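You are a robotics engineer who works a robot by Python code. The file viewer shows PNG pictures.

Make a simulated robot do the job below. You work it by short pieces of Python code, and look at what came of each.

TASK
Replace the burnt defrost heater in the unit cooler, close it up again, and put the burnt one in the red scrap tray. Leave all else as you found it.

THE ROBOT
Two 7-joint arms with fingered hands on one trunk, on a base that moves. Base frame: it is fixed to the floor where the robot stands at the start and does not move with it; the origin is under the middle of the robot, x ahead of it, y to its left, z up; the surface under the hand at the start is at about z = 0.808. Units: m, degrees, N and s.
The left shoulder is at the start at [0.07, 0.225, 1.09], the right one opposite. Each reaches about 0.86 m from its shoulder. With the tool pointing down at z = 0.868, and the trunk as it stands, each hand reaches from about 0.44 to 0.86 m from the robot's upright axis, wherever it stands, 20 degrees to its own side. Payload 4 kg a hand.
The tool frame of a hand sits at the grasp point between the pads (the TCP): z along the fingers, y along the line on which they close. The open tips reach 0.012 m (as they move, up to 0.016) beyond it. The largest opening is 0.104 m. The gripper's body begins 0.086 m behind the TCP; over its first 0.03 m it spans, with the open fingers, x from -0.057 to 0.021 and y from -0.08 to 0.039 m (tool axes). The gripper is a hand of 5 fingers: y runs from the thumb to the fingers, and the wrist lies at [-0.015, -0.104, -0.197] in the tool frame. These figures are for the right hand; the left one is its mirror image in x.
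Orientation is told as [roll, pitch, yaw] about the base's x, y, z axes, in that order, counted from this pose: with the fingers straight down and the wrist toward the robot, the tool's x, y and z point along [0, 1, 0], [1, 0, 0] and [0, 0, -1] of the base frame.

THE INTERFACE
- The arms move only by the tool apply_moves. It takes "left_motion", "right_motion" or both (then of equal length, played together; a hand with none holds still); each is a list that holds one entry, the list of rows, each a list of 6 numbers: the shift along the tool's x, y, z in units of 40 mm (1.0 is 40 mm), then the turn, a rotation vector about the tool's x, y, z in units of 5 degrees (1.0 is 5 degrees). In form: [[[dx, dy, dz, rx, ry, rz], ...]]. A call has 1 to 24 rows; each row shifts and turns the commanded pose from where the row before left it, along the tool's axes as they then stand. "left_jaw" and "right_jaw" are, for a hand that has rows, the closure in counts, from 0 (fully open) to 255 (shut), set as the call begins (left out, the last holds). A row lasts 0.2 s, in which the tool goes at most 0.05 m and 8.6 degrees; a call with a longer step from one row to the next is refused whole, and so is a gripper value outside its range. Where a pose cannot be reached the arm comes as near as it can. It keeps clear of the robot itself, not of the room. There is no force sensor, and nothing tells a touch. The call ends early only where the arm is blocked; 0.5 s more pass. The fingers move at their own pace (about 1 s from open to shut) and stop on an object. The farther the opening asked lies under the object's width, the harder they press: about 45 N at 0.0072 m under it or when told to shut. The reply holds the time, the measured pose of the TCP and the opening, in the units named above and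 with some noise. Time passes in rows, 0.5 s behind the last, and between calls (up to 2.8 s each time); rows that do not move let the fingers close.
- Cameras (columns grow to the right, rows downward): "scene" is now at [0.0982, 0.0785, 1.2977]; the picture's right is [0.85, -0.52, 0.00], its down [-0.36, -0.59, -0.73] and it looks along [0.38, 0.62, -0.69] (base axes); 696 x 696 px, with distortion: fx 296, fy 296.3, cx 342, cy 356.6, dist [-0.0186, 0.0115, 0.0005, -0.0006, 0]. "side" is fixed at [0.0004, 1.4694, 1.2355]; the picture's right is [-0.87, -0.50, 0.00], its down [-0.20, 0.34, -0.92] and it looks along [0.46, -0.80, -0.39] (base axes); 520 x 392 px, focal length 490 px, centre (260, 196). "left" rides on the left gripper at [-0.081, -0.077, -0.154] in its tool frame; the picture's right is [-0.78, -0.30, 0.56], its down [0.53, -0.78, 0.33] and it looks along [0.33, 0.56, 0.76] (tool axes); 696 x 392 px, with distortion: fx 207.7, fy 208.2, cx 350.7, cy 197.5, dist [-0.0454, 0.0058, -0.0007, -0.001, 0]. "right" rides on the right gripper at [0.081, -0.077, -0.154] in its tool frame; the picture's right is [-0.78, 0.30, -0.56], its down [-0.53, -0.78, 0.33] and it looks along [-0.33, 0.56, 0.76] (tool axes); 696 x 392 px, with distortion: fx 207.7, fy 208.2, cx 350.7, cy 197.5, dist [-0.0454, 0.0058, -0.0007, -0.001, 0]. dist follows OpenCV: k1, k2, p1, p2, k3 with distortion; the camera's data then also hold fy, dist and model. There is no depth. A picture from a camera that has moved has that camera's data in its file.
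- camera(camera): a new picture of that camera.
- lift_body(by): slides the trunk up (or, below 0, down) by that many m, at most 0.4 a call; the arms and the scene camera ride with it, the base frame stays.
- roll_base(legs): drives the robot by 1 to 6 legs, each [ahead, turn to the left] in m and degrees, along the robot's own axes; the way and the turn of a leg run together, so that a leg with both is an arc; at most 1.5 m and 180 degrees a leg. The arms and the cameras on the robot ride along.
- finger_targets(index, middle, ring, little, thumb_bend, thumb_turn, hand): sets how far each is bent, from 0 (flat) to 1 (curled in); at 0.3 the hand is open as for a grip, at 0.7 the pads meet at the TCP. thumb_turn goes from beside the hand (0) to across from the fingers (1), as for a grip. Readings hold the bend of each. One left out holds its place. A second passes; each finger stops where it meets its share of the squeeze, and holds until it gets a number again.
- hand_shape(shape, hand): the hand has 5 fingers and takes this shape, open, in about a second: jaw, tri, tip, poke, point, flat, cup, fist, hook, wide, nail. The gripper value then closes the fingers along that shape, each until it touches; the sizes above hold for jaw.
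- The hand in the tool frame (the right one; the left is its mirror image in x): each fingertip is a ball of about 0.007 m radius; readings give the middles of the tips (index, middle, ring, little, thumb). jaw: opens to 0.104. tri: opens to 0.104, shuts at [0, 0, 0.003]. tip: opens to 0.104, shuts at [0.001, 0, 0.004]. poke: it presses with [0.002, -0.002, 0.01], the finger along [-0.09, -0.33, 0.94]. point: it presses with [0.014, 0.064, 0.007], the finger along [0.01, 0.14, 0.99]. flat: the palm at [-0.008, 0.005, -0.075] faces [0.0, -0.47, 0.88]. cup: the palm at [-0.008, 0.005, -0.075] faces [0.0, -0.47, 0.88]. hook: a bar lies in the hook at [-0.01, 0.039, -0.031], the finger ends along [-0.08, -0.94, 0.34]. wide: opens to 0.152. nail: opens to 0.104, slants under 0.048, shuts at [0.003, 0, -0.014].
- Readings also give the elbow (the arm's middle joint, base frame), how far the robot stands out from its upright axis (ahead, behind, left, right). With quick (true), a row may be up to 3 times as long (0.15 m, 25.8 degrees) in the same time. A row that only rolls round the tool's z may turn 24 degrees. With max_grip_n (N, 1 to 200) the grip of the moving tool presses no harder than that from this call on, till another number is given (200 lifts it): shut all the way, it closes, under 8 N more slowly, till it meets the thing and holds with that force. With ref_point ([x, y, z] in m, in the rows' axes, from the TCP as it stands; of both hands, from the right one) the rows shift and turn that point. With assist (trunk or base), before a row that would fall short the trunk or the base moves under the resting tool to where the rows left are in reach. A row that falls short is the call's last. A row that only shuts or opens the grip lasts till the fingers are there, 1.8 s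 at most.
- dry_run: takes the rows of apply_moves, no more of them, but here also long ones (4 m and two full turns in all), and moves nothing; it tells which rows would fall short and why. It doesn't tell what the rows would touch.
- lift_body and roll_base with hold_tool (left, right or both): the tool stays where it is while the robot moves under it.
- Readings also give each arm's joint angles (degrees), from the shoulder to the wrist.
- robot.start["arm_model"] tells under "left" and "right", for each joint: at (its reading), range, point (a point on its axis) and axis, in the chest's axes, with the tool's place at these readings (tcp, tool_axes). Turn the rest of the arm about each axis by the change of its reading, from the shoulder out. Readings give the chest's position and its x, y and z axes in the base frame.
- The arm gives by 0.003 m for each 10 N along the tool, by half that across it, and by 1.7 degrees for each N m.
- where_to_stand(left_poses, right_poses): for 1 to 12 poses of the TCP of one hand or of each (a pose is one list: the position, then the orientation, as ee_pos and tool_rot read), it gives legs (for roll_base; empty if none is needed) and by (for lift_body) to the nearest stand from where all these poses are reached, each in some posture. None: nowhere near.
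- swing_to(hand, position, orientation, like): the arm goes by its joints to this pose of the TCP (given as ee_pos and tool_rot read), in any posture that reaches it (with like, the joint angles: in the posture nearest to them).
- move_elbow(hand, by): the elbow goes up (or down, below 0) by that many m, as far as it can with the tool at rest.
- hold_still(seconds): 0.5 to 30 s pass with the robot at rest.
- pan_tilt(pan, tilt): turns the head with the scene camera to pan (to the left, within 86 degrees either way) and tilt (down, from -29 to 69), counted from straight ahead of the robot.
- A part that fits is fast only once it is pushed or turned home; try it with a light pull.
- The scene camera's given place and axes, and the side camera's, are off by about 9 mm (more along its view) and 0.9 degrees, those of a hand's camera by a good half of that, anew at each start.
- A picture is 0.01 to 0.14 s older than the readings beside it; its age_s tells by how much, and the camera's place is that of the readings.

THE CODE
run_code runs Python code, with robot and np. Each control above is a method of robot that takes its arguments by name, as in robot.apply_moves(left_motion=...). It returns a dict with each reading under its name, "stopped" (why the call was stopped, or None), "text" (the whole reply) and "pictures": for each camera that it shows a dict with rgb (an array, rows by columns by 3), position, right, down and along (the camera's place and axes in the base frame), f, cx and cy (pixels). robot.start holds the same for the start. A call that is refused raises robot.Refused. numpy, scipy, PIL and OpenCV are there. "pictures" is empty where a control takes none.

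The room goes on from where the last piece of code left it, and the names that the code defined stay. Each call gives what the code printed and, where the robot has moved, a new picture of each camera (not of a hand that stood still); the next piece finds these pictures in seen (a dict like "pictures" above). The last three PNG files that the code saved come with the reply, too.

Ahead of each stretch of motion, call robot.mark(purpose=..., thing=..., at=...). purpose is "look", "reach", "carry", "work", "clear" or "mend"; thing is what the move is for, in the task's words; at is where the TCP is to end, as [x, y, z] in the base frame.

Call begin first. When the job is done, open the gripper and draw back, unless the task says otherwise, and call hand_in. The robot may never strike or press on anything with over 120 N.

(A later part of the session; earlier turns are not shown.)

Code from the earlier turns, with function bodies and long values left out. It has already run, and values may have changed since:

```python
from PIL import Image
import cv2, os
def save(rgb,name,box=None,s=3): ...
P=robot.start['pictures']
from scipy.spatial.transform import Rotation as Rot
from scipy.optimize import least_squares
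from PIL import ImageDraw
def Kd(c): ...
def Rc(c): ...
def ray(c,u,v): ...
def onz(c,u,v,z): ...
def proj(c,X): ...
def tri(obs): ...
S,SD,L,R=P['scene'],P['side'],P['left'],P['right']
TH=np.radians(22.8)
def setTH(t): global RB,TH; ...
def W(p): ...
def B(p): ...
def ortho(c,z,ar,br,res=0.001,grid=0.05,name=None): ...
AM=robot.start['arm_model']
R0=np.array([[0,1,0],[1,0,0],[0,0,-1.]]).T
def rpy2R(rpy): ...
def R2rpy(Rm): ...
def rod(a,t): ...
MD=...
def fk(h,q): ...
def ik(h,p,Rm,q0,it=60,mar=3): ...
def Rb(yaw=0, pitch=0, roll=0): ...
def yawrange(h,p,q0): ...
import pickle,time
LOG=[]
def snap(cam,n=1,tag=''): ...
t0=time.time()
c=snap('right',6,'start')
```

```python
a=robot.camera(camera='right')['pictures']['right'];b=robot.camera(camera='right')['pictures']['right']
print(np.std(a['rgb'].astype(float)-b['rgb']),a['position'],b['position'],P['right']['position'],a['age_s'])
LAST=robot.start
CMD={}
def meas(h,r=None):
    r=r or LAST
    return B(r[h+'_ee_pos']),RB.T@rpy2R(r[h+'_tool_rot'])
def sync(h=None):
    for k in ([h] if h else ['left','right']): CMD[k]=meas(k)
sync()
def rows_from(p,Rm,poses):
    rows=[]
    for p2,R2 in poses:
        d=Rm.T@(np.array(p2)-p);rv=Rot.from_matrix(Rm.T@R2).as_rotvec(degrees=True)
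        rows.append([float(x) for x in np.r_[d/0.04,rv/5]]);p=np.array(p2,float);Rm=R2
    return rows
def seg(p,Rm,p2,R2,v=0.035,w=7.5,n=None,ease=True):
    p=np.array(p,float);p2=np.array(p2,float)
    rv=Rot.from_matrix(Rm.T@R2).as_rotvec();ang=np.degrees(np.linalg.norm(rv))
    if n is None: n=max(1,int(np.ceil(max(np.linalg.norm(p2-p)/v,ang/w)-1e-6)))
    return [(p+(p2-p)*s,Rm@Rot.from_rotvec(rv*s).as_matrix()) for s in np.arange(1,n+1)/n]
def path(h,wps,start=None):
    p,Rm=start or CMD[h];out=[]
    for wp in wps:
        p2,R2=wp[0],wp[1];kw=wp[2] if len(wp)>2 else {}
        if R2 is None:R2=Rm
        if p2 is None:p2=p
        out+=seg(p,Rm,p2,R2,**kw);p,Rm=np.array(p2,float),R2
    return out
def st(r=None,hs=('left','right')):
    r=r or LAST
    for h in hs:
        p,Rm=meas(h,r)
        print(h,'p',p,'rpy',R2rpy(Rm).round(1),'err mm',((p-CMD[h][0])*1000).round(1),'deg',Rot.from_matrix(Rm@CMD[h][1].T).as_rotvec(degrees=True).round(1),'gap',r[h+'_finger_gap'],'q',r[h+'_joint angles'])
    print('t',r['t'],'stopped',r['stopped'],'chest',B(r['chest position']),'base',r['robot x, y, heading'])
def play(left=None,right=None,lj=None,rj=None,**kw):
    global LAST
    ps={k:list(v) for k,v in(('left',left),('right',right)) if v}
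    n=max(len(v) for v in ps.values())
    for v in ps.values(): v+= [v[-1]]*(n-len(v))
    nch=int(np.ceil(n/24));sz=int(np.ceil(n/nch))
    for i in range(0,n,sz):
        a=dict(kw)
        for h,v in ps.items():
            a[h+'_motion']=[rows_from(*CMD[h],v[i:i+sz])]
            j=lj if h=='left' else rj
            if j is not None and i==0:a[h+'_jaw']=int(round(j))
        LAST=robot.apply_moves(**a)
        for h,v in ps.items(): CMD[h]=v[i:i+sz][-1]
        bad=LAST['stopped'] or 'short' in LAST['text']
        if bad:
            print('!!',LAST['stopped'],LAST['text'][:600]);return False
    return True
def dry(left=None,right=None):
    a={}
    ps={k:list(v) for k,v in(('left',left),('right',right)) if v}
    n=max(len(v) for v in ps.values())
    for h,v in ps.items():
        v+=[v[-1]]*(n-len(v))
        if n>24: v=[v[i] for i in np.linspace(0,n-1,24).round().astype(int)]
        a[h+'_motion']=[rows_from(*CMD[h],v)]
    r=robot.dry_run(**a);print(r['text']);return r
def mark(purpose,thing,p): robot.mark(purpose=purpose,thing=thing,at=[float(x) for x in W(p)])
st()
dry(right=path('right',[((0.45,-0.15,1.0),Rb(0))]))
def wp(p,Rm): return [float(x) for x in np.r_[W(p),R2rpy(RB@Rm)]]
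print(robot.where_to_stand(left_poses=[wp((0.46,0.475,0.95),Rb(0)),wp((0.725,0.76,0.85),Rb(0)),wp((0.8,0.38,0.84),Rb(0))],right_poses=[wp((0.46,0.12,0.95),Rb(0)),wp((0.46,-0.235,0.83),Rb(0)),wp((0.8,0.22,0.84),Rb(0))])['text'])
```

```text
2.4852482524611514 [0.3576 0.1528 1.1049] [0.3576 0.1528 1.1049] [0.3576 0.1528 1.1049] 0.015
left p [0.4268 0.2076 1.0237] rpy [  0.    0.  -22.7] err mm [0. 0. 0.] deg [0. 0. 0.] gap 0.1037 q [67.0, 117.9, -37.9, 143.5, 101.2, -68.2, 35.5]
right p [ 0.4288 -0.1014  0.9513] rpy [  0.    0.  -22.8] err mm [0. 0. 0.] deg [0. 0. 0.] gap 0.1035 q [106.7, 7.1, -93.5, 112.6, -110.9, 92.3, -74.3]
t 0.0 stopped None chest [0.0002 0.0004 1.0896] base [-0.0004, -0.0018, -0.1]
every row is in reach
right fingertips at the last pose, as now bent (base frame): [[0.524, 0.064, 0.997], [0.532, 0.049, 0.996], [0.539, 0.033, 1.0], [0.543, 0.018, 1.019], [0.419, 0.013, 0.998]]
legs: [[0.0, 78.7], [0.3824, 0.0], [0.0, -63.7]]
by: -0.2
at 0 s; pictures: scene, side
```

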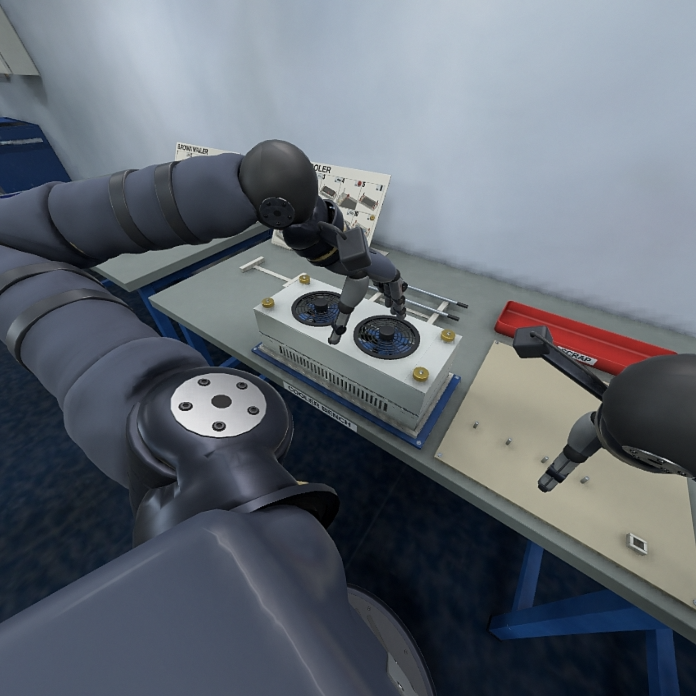

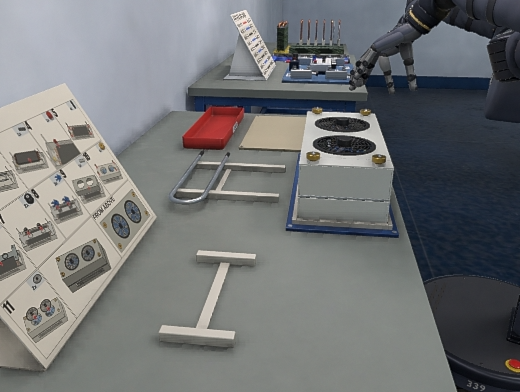

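```python
def snap(cam,n=4,tag=''):
    cs=[robot.camera(camera=cam)['pictures'][cam] for i in range(n)]
    c=dict(cs[-1])
    c['rgb']=np.clip(np.mean([x['rgb'].astype(float) for x in cs],0)+0.5,0,255).astype('u1')
    c['cam']=cam;c['tag']=tag;c['r']={k:v for k,v in LAST.items() if k!='pictures'}
    c['cmd']=dict(CMD)
    LOG.append(c);c['id']=len(LOG)-1
    return c
LOG.clear()
for k in('scene','side','left','right'): snap(k,6,'start')
mark('reach','unit cooler',(0.495,0.37,1.10))
LAST=robot.lift_body(by=0.15)
LAST=robot.roll_base(legs=[[0,101.5],[0.306,0],[0,-78.7]])
print(LAST['text'])
LAST=robot.pan_tilt(pan=0,tilt=45)
sync();st()
print(B(LAST['robot x, y, heading'][:2]+[0]))
```

```text
t: 12.2
left_ee_pos: [0.0893, 0.7465, 1.1729]
left_tool_rot: [0.1, 0.0, 22.8]
left_finger_gap: 0.1037
left_shape: jaw
left_bend: [0.3, 0.3, 0.3, 0.3, 0.3, 0.97]
left_fingertips: [[-0.006, 0.058, 0.0027], [0.0112, 0.0583, 0.0041], [0.0274, 0.0615, 0.0003], [0.0434, 0.057, -0.0195], [0.0003, -0.0591, 0.0021]]
left_joint angles: [67.1, 118.0, -38.0, 143.5, 101.3, -68.2, 35.4]
left_elbow: [-0.314, 0.758, 1.3117]
right_ee_pos: [0.313, 0.5332, 1.1002]
right_tool_rot: [0.1, 0.0, 22.8]
right_finger_gap: 0.1035
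right_shape: jaw
right_bend: [0.3, 0.3, 0.3, 0.3, 0.3, 0.97]
right_fingertips: [[0.0068, 0.0572, 0.0032], [-0.0109, 0.0588, 0.0037], [-0.028, 0.0587, 0.0003], [-0.0435, 0.0567, -0.0188], [-0.0007, -0.0599, 0.0016]]
right_joint angles: [106.8, 7.1, -93.6, 112.6, -110.8, 92.2, -74.3]
right_elbow: [0.3925, 0.2196, 1.3331]
trunk travel left (down, up): [-0.735, 0.205]
robot x, y, heading: [-0.0571, 0.298, 22.9]
stands out: [0.511, 0.27, 0.601, 0.308]
chest position: [-0.0596, 0.2984, 1.24]
chest axes: [[0.9221, 0.3869, 0.0002], [-0.3869, 0.9221, -0.0003], [-0.0003, 0.0003, 1.0]]
head pan, tilt: [58.4, 43.5]
left p [0.3716 0.6538 1.1729] rpy [ 0.1  0.  -0. ] err mm [0. 0. 0.] deg [0. 0. 0.] gap 0.1037 q [67.1, 118.0, -38.0, 143.5, 101.3, -68.2, 35.4]
right p [0.4953 0.3704 1.1002] rpy [ 0.1  0.  -0. ] err mm [0. 0. 0.] deg [0. 0. 0.] gap 0.1035 q [106.8, 7.1, -93.6, 112.6, -110.8, 92.2, -74.3]
t 13.8 stopped None chest [0.0609 0.298  1.24  ] base [-0.0571, 0.298, 22.9]
[0.0628 0.2968 0.    ]
at 14 s; pictures: scene, right, left, side
```

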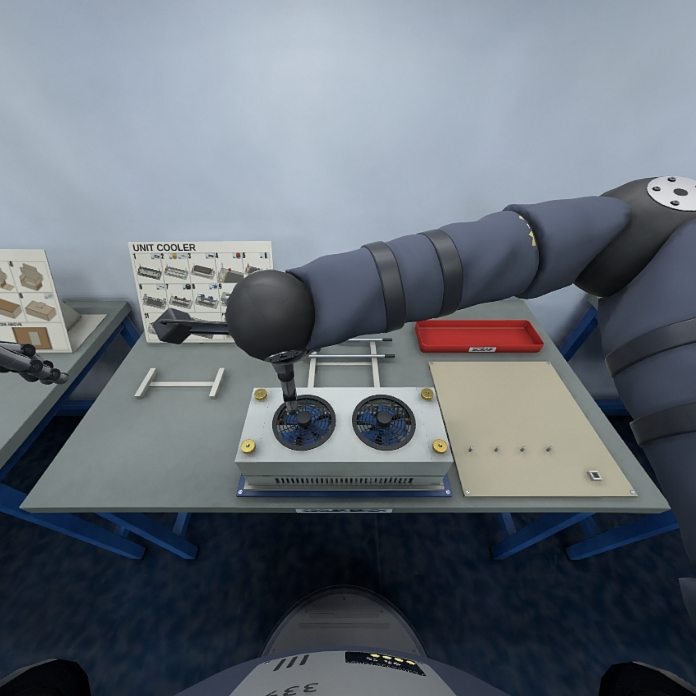

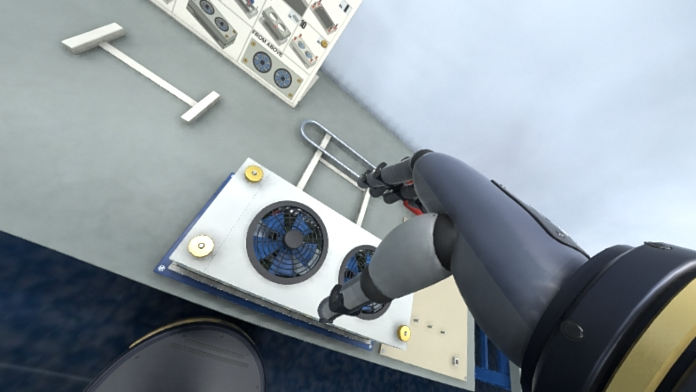

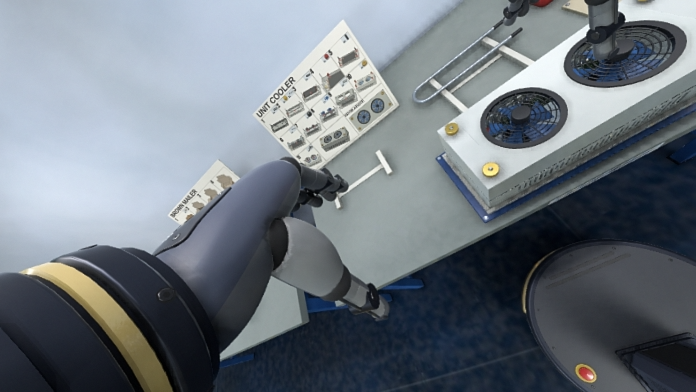

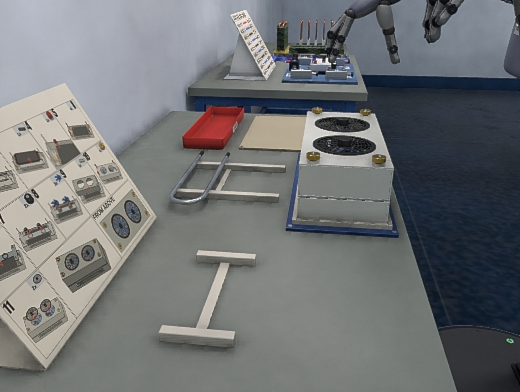

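```python
for k in('scene','side','left','right'): snap(k,8,'stand')
S1,SD1,L1,R1=LOG[4:8]
save(S1['rgb'],'a.png',(120,235,280,350),8)
save(L1['rgb'],'b.png',(245,10,405,175),8)
save(R1['rgb'],'c.png',(150,60,430,360),4)
```

```text
at 14 s; pictures: a.png, b.png, c.png
```

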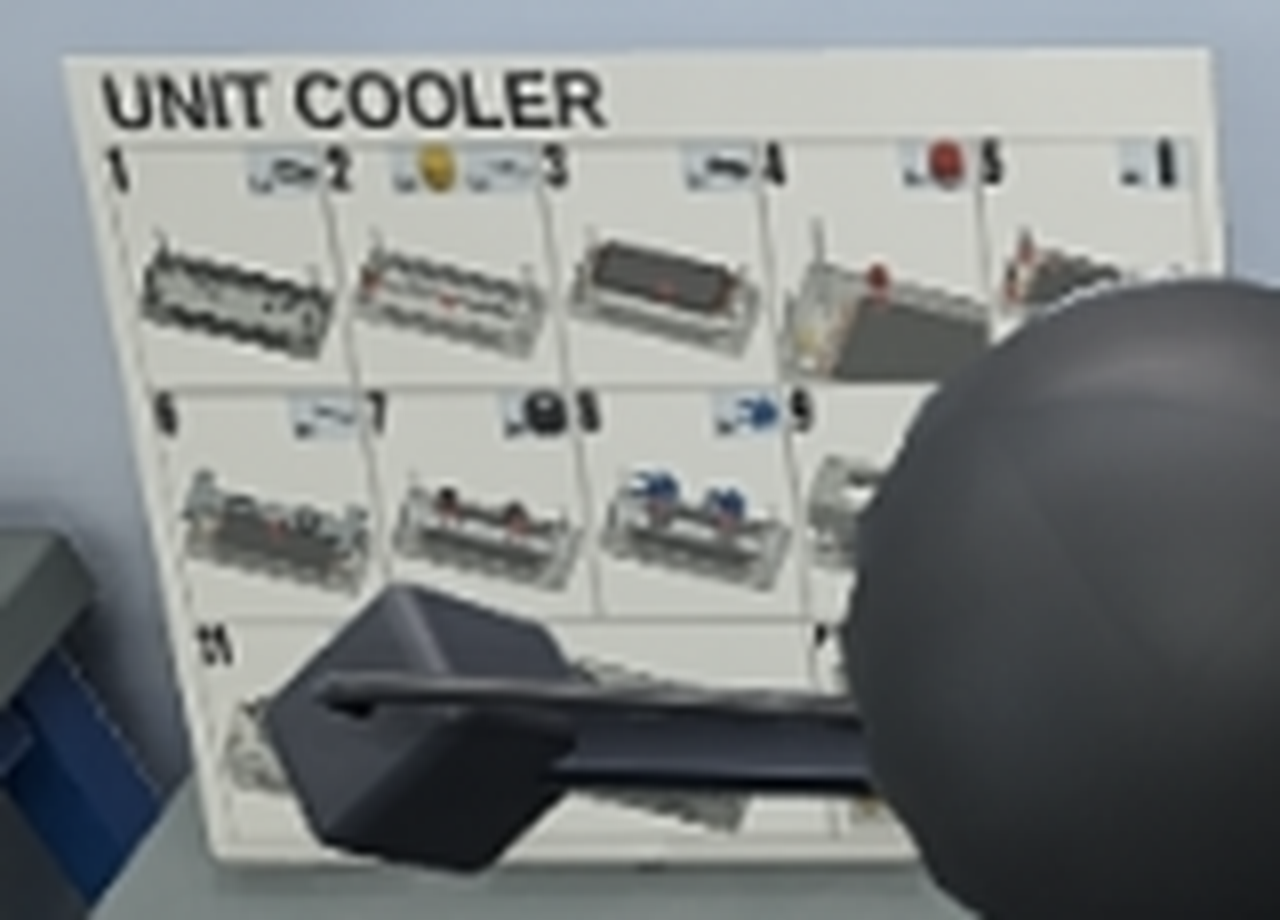

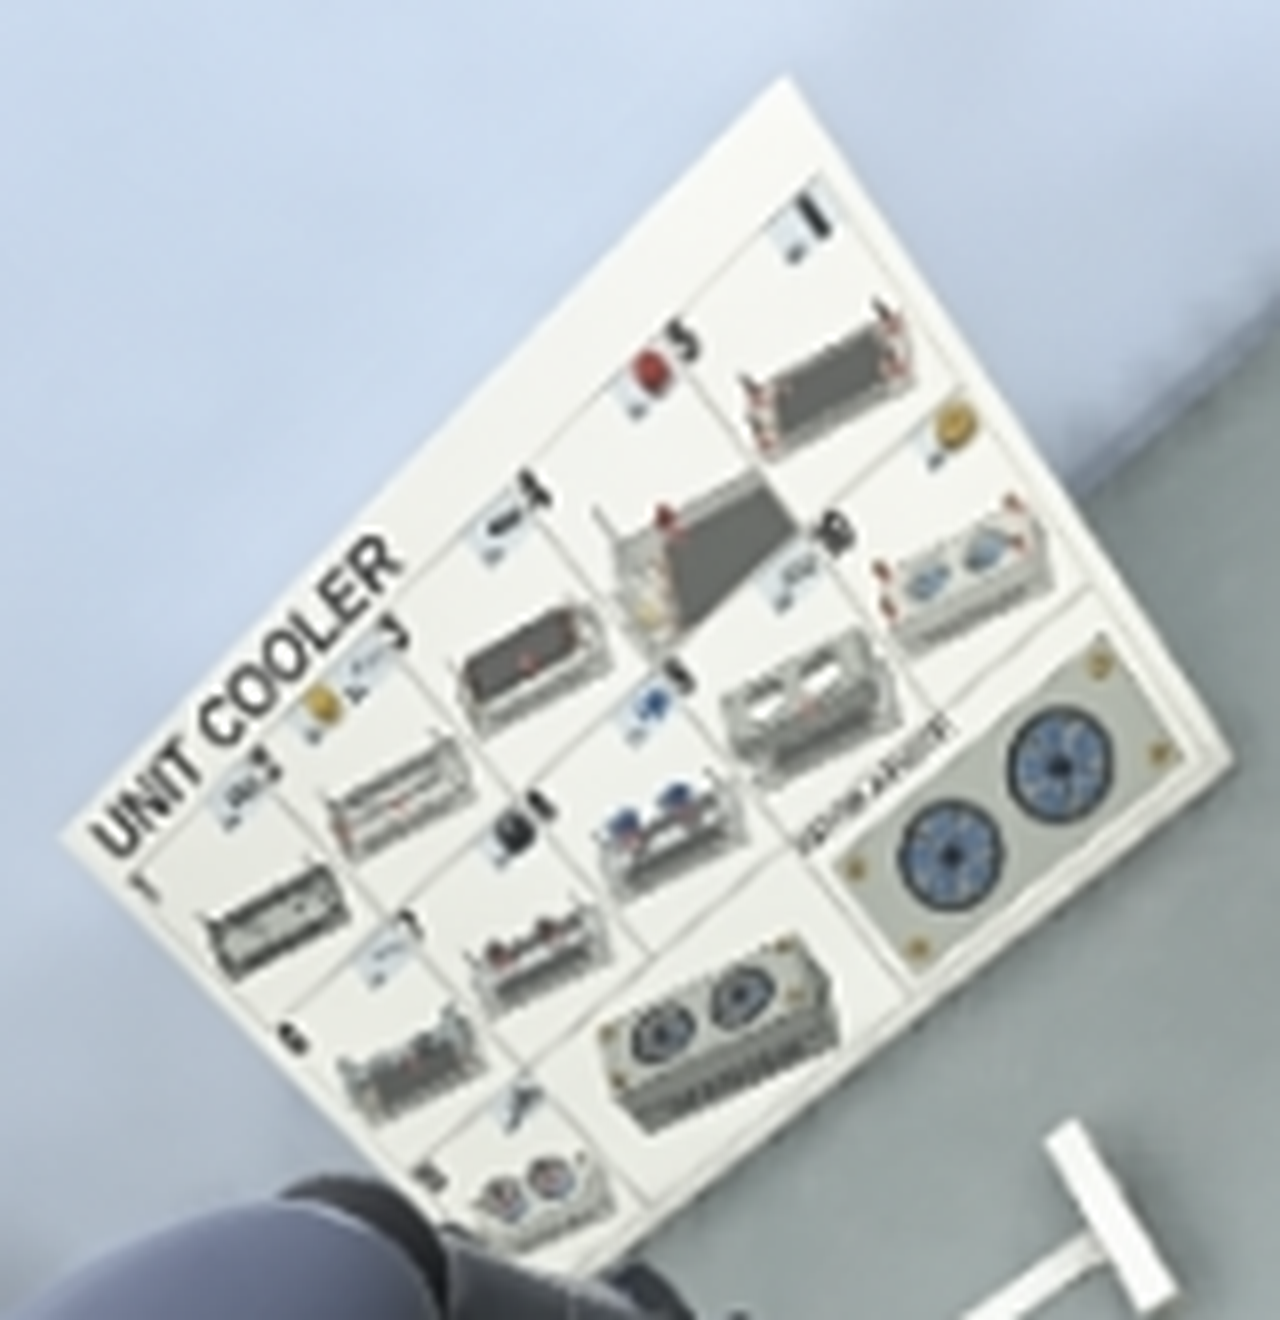

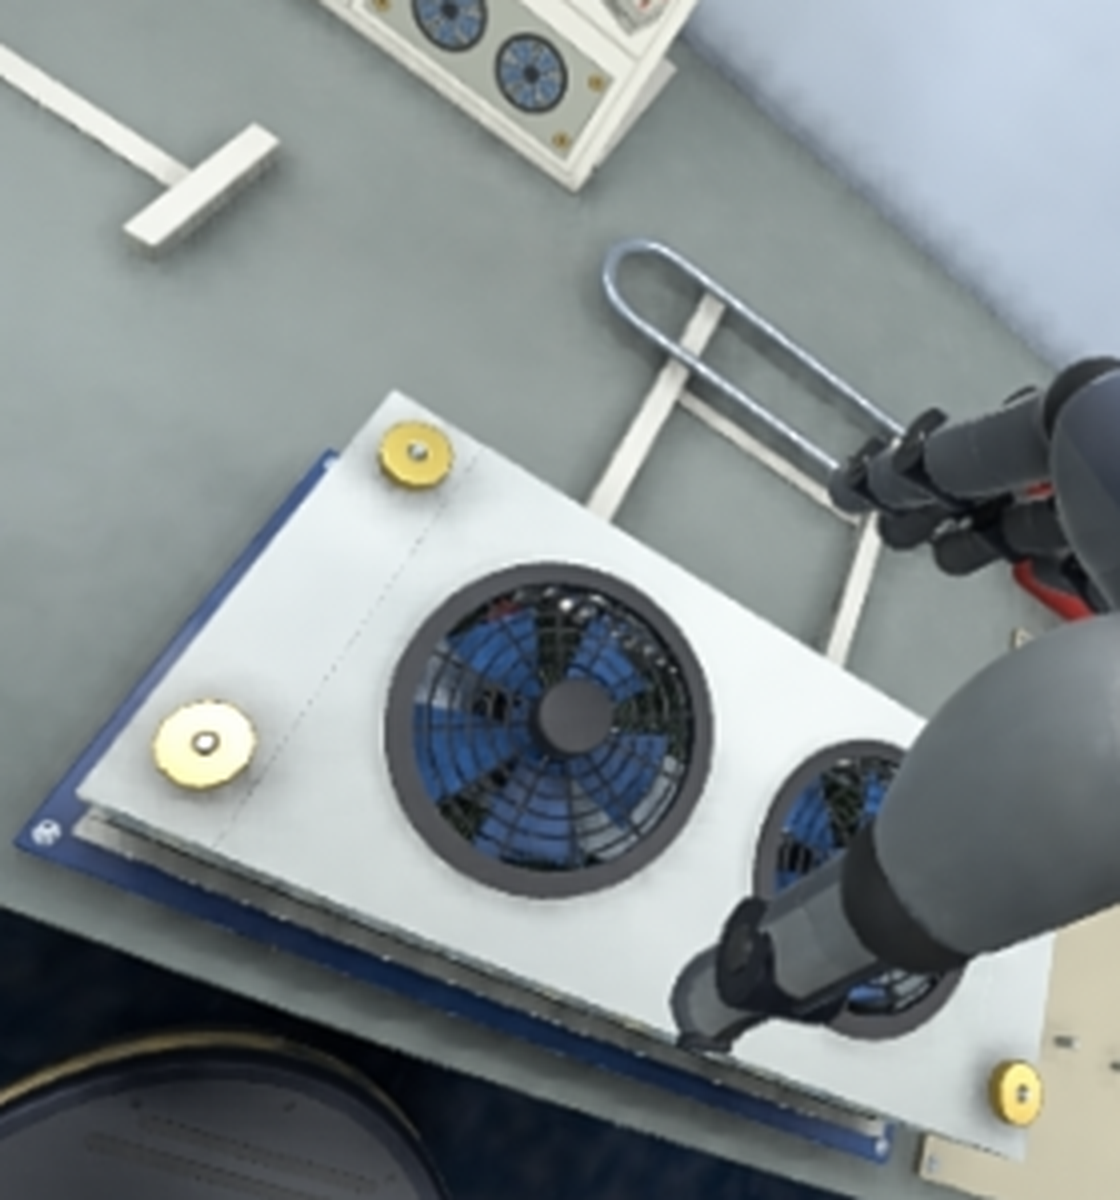

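```python
OBS={} # (imgid,name)->(u,v)
def add(i,**k):
    for n,uv in k.items(): OBS[(i,n)]=np.array(uv,float)
add(0,sFR=(421,372.5),sBR=(448,334.5),sFL=(268,301.5),sBL=(304.5,277.5),p1=(476,423),p4=(586,479),bFL=(439.5,455),pFR=(418.5,442.5),pFL=(255,349),pBR=(456.5,378),bBL=(497,343))
add(1,sFR=(365.5,109.5),sBR=(317,108),sFL=(379,155),sBL=(313,153),pBL=(290,225.5),pFL=(394.5,232),bBL=(241.5,146.7))
add(2,sFR=(414,180),sBR=(358,147),sFL=(263,374),p1=(450,143),p4=(509,64),bFL=(487,183),pFR=(471,203))
add(3,p1=(217,177.5),p4=(341.5,202),bFL=(164,254),pFR=(110,252),pBR=(169,98.5),bBL=(229.5,35.5),bBR=(381,112))
add(4,sFL=(248,445),sBL=(260.5,393),sBR=(426.5,392.5),sFR=(440,444),pFL=(240.5,492),pFR=(447,491),bFL=(467,492.5),bFR=(633,492),p1=(471,448.5),p4=(550,448))
add(6,sFL=(491,169),sBL=(451,128.5),pFL=(486,217),pBL=(441,158))
add(7,sFL=(201,245),sBL=(254,172.5),sFR=(405.5,333.5),pFL=(161.5,268),pFR=(369.5,346),bFL=(383,351))
CAMS=['scene','side','left','right']
CAL={k:np.zeros(6) for k in CAMS}
def cc(c,cal=None,dp=None):
    "calibrated camera in the BENCH frame"
    x=(cal or CAL)[c['cam']];Rm=RB.T@Rc(c)
    u,_,vt=np.linalg.svd(Rm);Rm=u@vt
    d=dict(c);pos=B(c['position'])+Rm@x[:3];Rm=Rm@Rot.from_rotvec(x[3:]).as_matrix()
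    if dp is not None: pos=pos+dp[:3];Rm=Rot.from_rotvec(dp[3:]).as_matrix()@Rm
    d['position']=pos;d['right'],d['down'],d['along']=Rm.T
    return d
PT={}
def BA(verbose=True,extra=None):
    names=sorted({n for i,n in OBS if sum(1 for j,m in OBS if m==n)>1})
    ids=sorted({i for i,n in OBS})
    for n in names:
        if n not in PT: PT[n]=tri([(cc(LOG[i]),*OBS[(i,m)]) for i,m in OBS if m==n])[0]
    x0=np.r_[np.concatenate([CAL[k] for k in CAMS]),np.concatenate([PT[n] for n in names]),np.zeros(6*len(ids))]
    by={i:[n for j,n in OBS if j==i and n in names] for i in ids}
    def un(x):
        return {k:x[6*i:6*i+6] for i,k in enumerate(CAMS)},{n:x[24+3*i:27+3*i] for i,n in enumerate(names)},x[24+3*len(names):].reshape(-1,6)
    def res(x,full=False):
        cal,pt,dp=un(x);out=[];rep={}
        for k,i in enumerate(ids):
            if not by[i]:continue
            e=proj(cc(LOG[i],cal,dp[k]),[pt[n] for n in by[i]])-np.array([OBS[(i,n)] for n in by[i]])
            out.append(e.ravel()/0.35);rep[i]=dict(zip(by[i],e.round(1).tolist()))
        if full:return rep
        for k in CAMS:
            s=1 if k in('scene','side') else 0.6
            out.append(cal[k]/(s*np.array([.005,.005,.008,.01,.01,.01])))
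        out.append((dp/np.array([.0003]*3+[.0007]*3)).ravel())
        if extra: out.append(extra(pt))
        return np.concatenate(out)
    s=least_squares(res,x0,loss='soft_l1',f_scale=2,x_scale=0.01)
    cal,pt,dp=un(s.x);CAL.update(cal);PT.update(pt)
    sd=np.sqrt(np.diag(np.linalg.inv(s.jac.T@s.jac)));sc,sp,_=un(sd)
    if verbose:
        for k in CAMS: print(k,(CAL[k][:3]*1000).round(1),np.degrees(CAL[k][3:]).round(2),'sd',(sc[k][:3]*1000).round(1),np.degrees(sc[k][3:]).round(2))
        for n in names: print(n,PT[n],(sp[n]*1000).round(1))
        for i,v in res(s.x,True).items(): print(i,{n:e for n,e in v.items() if max(map(abs,e))>0.6})
        print('cost',s.cost,len(s.fun))
BA()
def montage(items,name,hw=10,s=8,cols=8):
    T=(2*hw+1)*s;rows=int(np.ceil(len(items)/cols));M=Image.new('RGB',(cols*(T+4),rows*(T+4)))
    for k,(c,lab,uv) in enumerate(items):
        A=np.array([[1/s,0,uv[0]-(T-1)/2/s],[0,1/s,uv[1]-(T-1)/2/s]])
        im=Image.fromarray(cv2.warpAffine(c['rgb'],A,(T,T),flags=cv2.INTER_CUBIC|cv2.WARP_INVERSE_MAP))
        d=ImageDraw.Draw(im);m=(T-1)/2
        for a,b in((-30,-5),(5,30)): d.line([m+a,m,m+b,m],fill=(255,0,0));d.line([m,m+a,m,m+b],fill=(255,0,0))
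        d.text((2,2),lab,fill=(255,0,255))
        M.paste(im,((k%cols)*(T+4),(k//cols)*(T+4)))
    M.save(name)
it=[(LOG[i],'%d %s'%(i,n),uv) for (i,n),uv in OBS.items()]
montage(it,'a.png',hw=9,s=9,cols=9)
```

```text
scene [ 0.  -1.3 -6.7] [-1.07 -0.26 -0.05] sd [2.  2.5 2.1] [0.17 0.17 0.09]
side [5.9 3.2 4.9] [-0.46 -0.19  0.05] sd [3.5 3.6 4.3] [0.18 0.18 0.23]
left [-3.8 -3.3 -1.7] [-0.08  0.06  0.29] sd [1.9 1.7 2.3] [0.19 0.17 0.1 ]
right [-1.7  0.2  9.6] [-0.46  0.22  0.51] sd [1.9 1.5 2.4] [0.15 0.2  0.14]
bBL [0.7891 0.0404 0.809 ] [2.2 1.7 3.4]
bFL [0.4234 0.0393 0.8084] [1.2 1.2 3. ]
p1 [0.5146 0.0073 0.8232] [1.5 1.3 3.3]
p4 [ 0.516  -0.1734  0.8214] [1.7 1.6 3.4]
pBL [0.6164 0.5119 0.8063] [1.7 1.8 3.1]
pBR [0.617  0.0807 0.8101] [3.4 1.7 4.7]
pFL [0.4223 0.5152 0.8074] [1.4 1.4 2.9]
pFR [0.4236 0.0809 0.8084] [1.2 1.2 3. ]
sBL [0.5796 0.4768 0.942 ] [1.4 1.5 2.8]
sBR [0.5805 0.1202 0.9423] [1.5 1.5 3. ]
sFL [0.4591 0.4758 0.9424] [1.2 1.3 2.7]
sFR [0.4602 0.1197 0.9429] [1.3 1.3 2.9]
0 {}
1 {}
2 {}
3 {}
4 {'sFR': [-0.1, 0.9], 'pFR': [0.0, 0.7]}
6 {}
7 {}
cost 35.243249732623795 166
at 14 s; pictures: a.png
```

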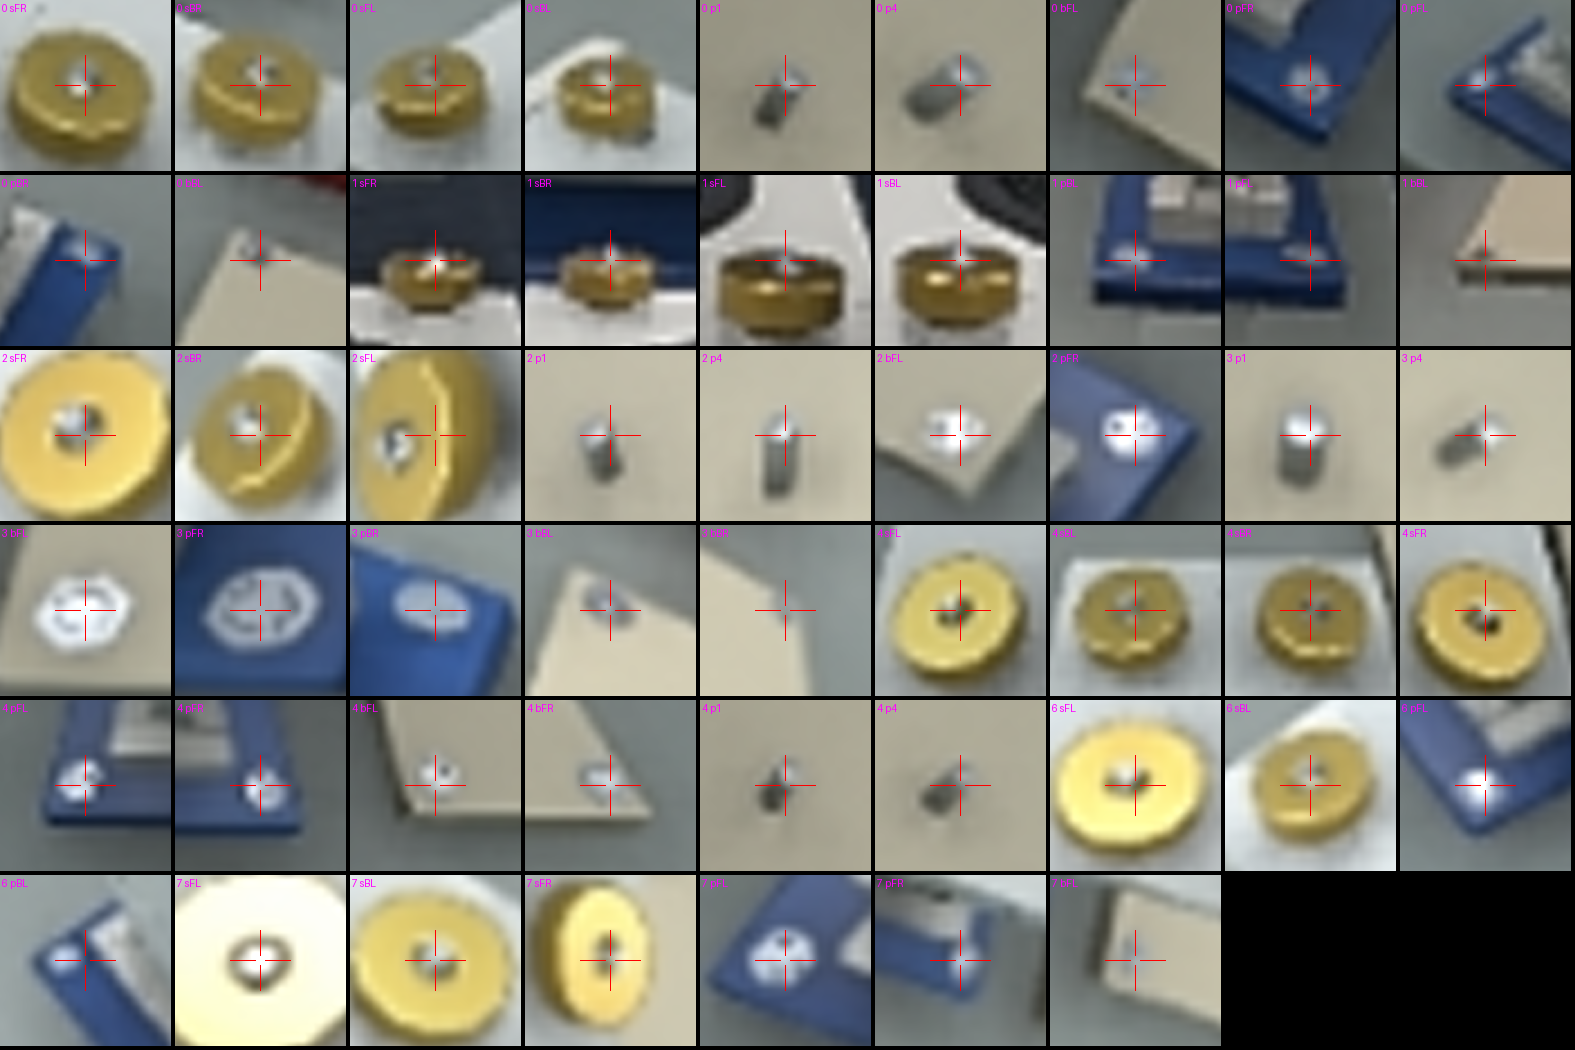

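```python
offs=[(-4,-1),(-1,-8),(-3,-7),(-3,-4),(5,-5),(4,-12),(0,-5),(-1,-2),(-1,-5),
(3,-7),(-2,-6),(-3,4),(-3,0),(-3,8),(-3,2),(-8,-5),(-3,-8),(-2,-5),
(-3,-7),(-9,-7),(-35,8),(-14,-2),(-1,-5),(-4,-4),(-4,-4),(-4,-5),(5,-4),
(-2,2),(2,-3),(-4,-6),(0,-2),(0,-4),(-3,0),(-4,1),(3,0),(-2,10),
(-4,-5),(3,2),(3,-10),(-7,-5),(1,-11),(0,-9),(-7,-4),(1,-8),(-3,2),
(-20,-3),(-1,2),(-3,0),(-5,-3),(-4,-2),(5,-2),(0,-5)]
for k,o in zip(list(OBS),offs): OBS[k]=OBS[k]+np.array(o)/9
def extra(pt):
    o=[]
    for g in(['sFL','sFR','sBL','sBR'],['pFL','pFR','pBL','pBR'],['p1','p2','p3','p4'],['bFL','bFR','bBL','bBR']):
        z=np.array([pt[n][2] for n in g if n in pt])
        if len(z):o+=list((z-z.mean())/0.0002)
    o.append((pt['bFL'][2]-0.8085)/0.002)
    return np.array(o)
BA(extra=extra)
def tips(h,r):
    p,Rm=meas(h,r);return p+np.array(r[h+'_fingertips'])@Rm.T
def view(c,name,box=None,s=3,pts=None,lines=None,balls=None):
    C=cc(c);H,Wd=c['rgb'].shape[:2];box=box or (0,0,Wd,H)
    im=Image.fromarray(c['rgb']).crop(box).resize((int((box[2]-box[0])*s),int((box[3]-box[1])*s)),Image.BICUBIC)
    d=ImageDraw.Draw(im)
    T=lambda X:(proj(C,X)-box[:2]+0.5)*s-0.5
    if pts is not None:
        for x,y in T(pts): d.line([x-4,y,x+4,y],fill=(255,0,0));d.line([x,y-4,x,y+4],fill=(255,0,0))
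    for ln in lines or []: d.line([tuple(x) for x in T(ln)],fill=(0,255,0))
    if balls is not None:
        for X in balls:
            v=X-C['position'];v/=np.linalg.norm(v);e1=np.cross(v,[0.3,0.5,1]);e1/=np.linalg.norm(e1);e2=np.cross(v,e1)
            t=np.linspace(0,2*np.pi,30)[:,None]
            d.line([tuple(x) for x in T(X+0.007*(np.cos(t)*e1+np.sin(t)*e2))],fill=(255,0,255))
    if name: im.save(name)
    return im
view(LOG[3],'a.png',(300,140,440,340),6,balls=tips('right',LOG[3]['r']))
view(LOG[6],'b.png',(270,140,410,340),6,balls=tips('left',LOG[6]['r']))
```

```text
scene [ 0.5 -2.2 -5.1] [-1.24 -0.31  0.03] sd [1.7 2.  1.4] [0.14 0.14 0.08]
side [3.9 0.6 3.4] [-0.62 -0.02 -0.02] sd [2.8 2.6 3.9] [0.12 0.15 0.17]
left [-2.5 -0.3  1.7] [ 0.08  0.23 -0.04] sd [1.6 1.4 1.5] [0.16 0.15 0.09]
right [-2.3 -0.6  9.8] [-0.62  0.22  0.5 ] sd [1.6 1.4 1.5] [0.12 0.17 0.12]
bBL [0.7878 0.0409 0.8091] [1.9 1.6 1.7]
bFL [0.4234 0.0399 0.8091] [1.1 1.2 1.6]
p1 [0.5157 0.0082 0.8228] [1.4 1.2 2. ]
p4 [ 0.5162 -0.172   0.8228] [1.5 1.4 2. ]
pBL [0.6172 0.5158 0.8093] [1.6 1.7 1.7]
pBR [0.6182 0.0817 0.8093] [1.5 1.4 1.7]
pFL [0.4219 0.5156 0.8093] [1.2 1.3 1.7]
pFR [0.4235 0.0811 0.8093] [1.1 1.2 1.7]
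sBL [0.5791 0.4771 0.942 ] [1.3 1.4 1.6]
sBR [0.5799 0.1209 0.942 ] [1.3 1.4 1.6]
sFL [0.4591 0.4765 0.942 ] [1.1 1.2 1.6]
sFR [0.4595 0.1204 0.942 ] [1.1 1.2 1.6]
0 {}
1 {}
2 {}
3 {}
4 {}
6 {}
7 {}
cost 15.433142620316715 179
at 14 s; pictures: a.png, b.png
```

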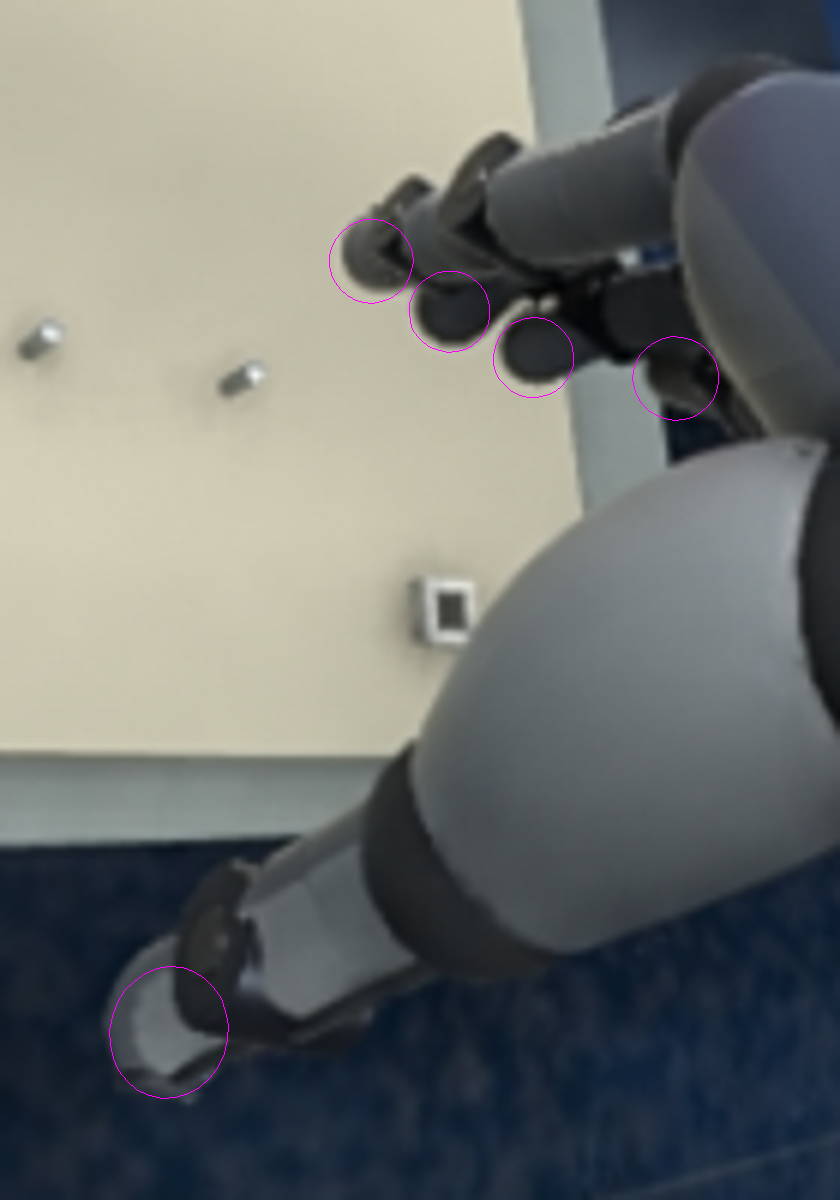

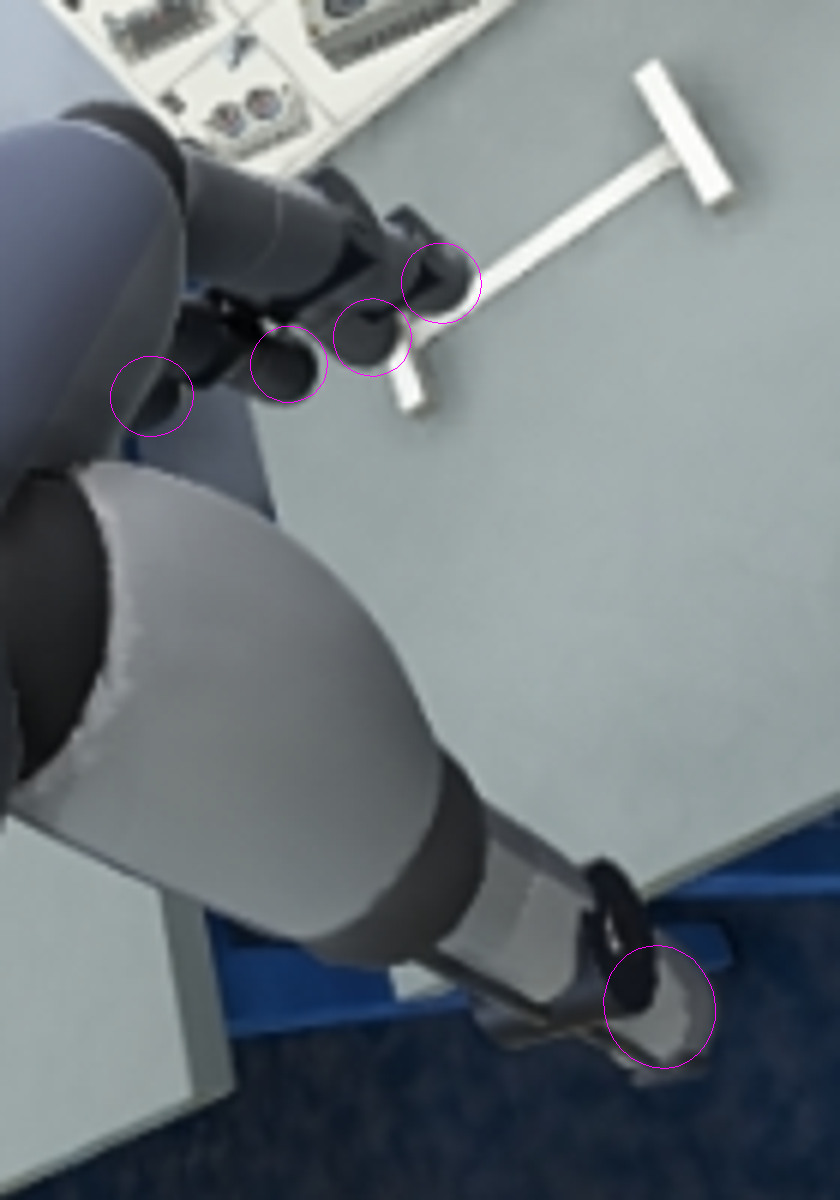

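```python
TIPOBS=[] # (imgid, hand, finger, uv)
for i,h,box,obs in((3,'right',(300,140),[(378,255),(452,310),(536,350)]),(6,'left',(270,140),[(438,279),(367,333),(284,367)])):
    for f,o in enumerate(obs): TIPOBS.append((i,h,f,(np.array(o)+0.5)/6-0.5+box))
_BA=BA
import inspect
def BA(verbose=True):
    names=sorted({n for i,n in OBS if sum(1 for j,m in OBS if m==n)>1})
    ids=sorted({i for i,n in OBS})
    for n in names:
        if n not in PT: PT[n]=tri([(cc(LOG[i]),*OBS[(i,m)]) for i,m in OBS if m==n])[0]
    x0=np.r_[np.concatenate([CAL[k] for k in CAMS]),np.concatenate([PT[n] for n in names]),np.zeros(6*len(ids))]
    by={i:[n for j,n in OBS if j==i and n in names] for i in ids}
    def un(x):
        return {k:x[6*i:6*i+6] for i,k in enumerate(CAMS)},{n:x[24+3*i:27+3*i] for i,n in enumerate(names)},x[24+3*len(names):].reshape(-1,6)
    tp=[tips(h,LOG[i]['r'])[f] for i,h,f,uv in TIPOBS]
    def res(x,full=False):
        cal,pt,dp=un(x);out=[];rep={}
        for k,i in enumerate(ids):
            if not by[i]:continue
            e=proj(cc(LOG[i],cal,dp[k]),[pt[n] for n in by[i]])-np.array([OBS[(i,n)] for n in by[i]])
            out.append(e.ravel()/0.25);rep[i]=dict(zip(by[i],e.round(1).tolist()))
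        for (i,h,f,uv),X in zip(TIPOBS,tp):
            e=proj(cc(LOG[i],cal),X)[0]-uv;out.append(e/0.7);rep.setdefault(i,{})['tip%d'%f]=e.round(1).tolist()
        if full:return rep,dict(zip(ids,dp))
        for k in CAMS:
            s=1 if k in('scene','side') else 0.6
            out.append(cal[k]/(s*np.array([.005,.005,.009,.01,.01,.01])))
        out.append((dp/np.array([.0003]*3+[.0007]*3)).ravel())
        out.append(extra(pt))
        return np.concatenate(out)
    s=least_squares(res,x0,loss='soft_l1',f_scale=2,x_scale=0.01)
    cal,pt,dp=un(s.x);CAL.update(cal);PT.update(pt)
    sd=np.sqrt(np.diag(np.linalg.inv(s.jac.T@s.jac)));sc,sp,_=un(sd)
    if verbose:
        for k in CAMS: print(k,(CAL[k][:3]*1000).round(1),np.degrees(CAL[k][3:]).round(2),'sd',(sc[k][:3]*1000).round(1),np.degrees(sc[k][3:]).round(2))
        for n in names: print(n,PT[n],(sp[n]*1000).round(1))
        rep,dps=res(s.x,True)
        for i,v in rep.items():
            v={n:e for n,e in v.items() if max(map(abs,e))>0.5}
            if v:print(i,v)
        print('cost',s.cost,len(s.fun))
BA()
def T3(*obs):
    X,e=tri([(cc(LOG[i]),u,v) for i,u,v in obs]);print(X,[x.tolist() for x in e]);return X
def OZ(i,u,v,z): return onz(cc(LOG[i]),u,v,z)
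def ortho(c,z,ar,br,res=0.001,grid=0.05,name=None,axis=2,C=None):
    C=C or cc(c)
    a=np.arange(ar[1],ar[0],-res);b=np.arange(br[1],br[0],-res)
    A,Bb=np.meshgrid(a,b,indexing='ij');Z=np.full_like(A,z)
    X=np.stack({2:[A,Bb,Z],0:[Z,Bb,A],1:[Bb,Z,A]}[axis],-1).reshape(-1,3)
    Y=(X-np.array(C['position']))@Rc(C)
    K,d=Kd(C)
    x=Y[:,0]/Y[:,2];y=Y[:,1]/Y[:,2];r2=x*x+y*y
    f=1+d[0]*r2+d[1]*r2*r2
    xd=x*f+2*d[2]*x*y+d[3]*(r2+2*x*x);yd=y*f+d[2]*(r2+2*y*y)+2*d[3]*x*y
    u=K[0,0]*xd+K[0,2];v=K[1,1]*yd+K[1,2]
    bad=(Y[:,2]<0.01)|(r2>6);u[bad]=-10;v[bad]=-10
    im=cv2.remap(c['rgb'],u.reshape(A.shape).astype('f4'),v.reshape(A.shape).astype('f4'),cv2.INTER_CUBIC)
    im=Image.fromarray(im)
    if grid:
        dr=ImageDraw.Draw(im,'RGBA')
        for g in np.arange(np.ceil(ar[0]/grid),ar[1]/grid)*grid:
            yy=(ar[1]-g)/res;dr.line([0,yy,im.width,yy],fill=(255,255,0,60));dr.text((2,yy),'%.3f'%g,fill=(255,0,255))
        for g in np.arange(np.ceil(br[0]/grid),br[1]/grid)*grid:
            xx=(br[1]-g)/res;dr.line([xx,0,xx,im.height],fill=(255,255,0,60));dr.text((xx+2,2),'%.3f'%g,fill=(255,0,255))
    if name: im.save(name)
    return im
def hcat(ims,name=None,vert=False):
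    if vert:
        M=Image.new('RGB',(max(i.width for i in ims),sum(i.height+4 for i in ims)));y=0
        for i in ims:M.paste(i,(0,y));y+=i.height+4
    else:
        M=Image.new('RGB',(sum(i.width+4 for i in ims),max(i.height for i in ims)));x=0
        for i in ims:M.paste(i,(x,0));x+=i.width+4
    if name:M.save(name)
    return M
T3((7,169,258.2),(1,393.3,167.5),(4,236,461.5))
T3((7,248.3,157.2),(1,299,164),(4,253,387.5))
T3((7,293.5,239),(4,303,415.5),(1,344.7,141),(6,521,110))
ortho(LOG[7],0.942,(0.42,0.62),(0.28,0.52),res=0.0002,grid=0.01,name='a.png')
ortho(LOG[1],0.4768,(0.79,0.97),(0.40,0.64),res=0.0002,grid=0.01,name='b.png',axis=1)
```

```text
scene [ 0.7 -1.5 -4.4] [-1.27 -0.31  0.04] sd [1.2 1.2 0.9] [0.11 0.11 0.06]
side [4.6 1.5 5.5] [-0.61 -0.02 -0.03] sd [2.3 1.9 2.9] [0.1  0.12 0.14]
left [-2.   0.1  2.3] [ 0.07  0.28 -0.03] sd [0.7 0.7 0.9] [0.13 0.12 0.07]
right [-2.9  0.1 10.6] [-0.64  0.23  0.5 ] sd [0.7 0.5 0.9] [0.1  0.14 0.09]
bBL [0.7869 0.0407 0.8083] [1.4 0.8 1. ]
bFL [0.4229 0.0398 0.8084] [0.7 0.5 1. ]
p1 [0.5151 0.0081 0.8221] [0.8 0.6 1.2]
p4 [ 0.5155 -0.1719  0.8222] [0.9 0.9 1.2]
pBL [0.6166 0.5154 0.8085] [1.2 0.9 1. ]
pBR [0.6175 0.0815 0.8085] [1.1 0.7 1. ]
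pFL [0.4216 0.5152 0.8085] [0.9 0.6 1. ]
pFR [0.4231 0.081  0.8085] [0.7 0.5 1. ]
sBL [0.5787 0.4767 0.9411] [0.9 0.6 0.9]
sBR [0.5794 0.1208 0.9411] [0.9 0.6 0.9]
sFL [0.4587 0.4762 0.9411] [0.8 0.5 0.9]
sFR [0.4591 0.1202 0.941 ] [0.7 0.5 0.9]
3 {'tip0': [-0.6, 0.2]}
6 {'tip2': [0.1, -0.8]}
cost 22.267031360621065 191
[0.4334 0.4964 0.9267] [[0.7, 0.3], [-0.0, 0.1], [-0.5, -0.0]]
[0.6031 0.4991 0.9272] [[-0.8, -0.2], [-0.2, -0.3], [0.5, 0.2]]
[0.5197 0.3779 0.9411] [[0.5, -1.0], [0.8, 1.3], [-1.3, -2.1], [-0.7, 2.8]]
at 14 s; pictures: a.png, b.png
```

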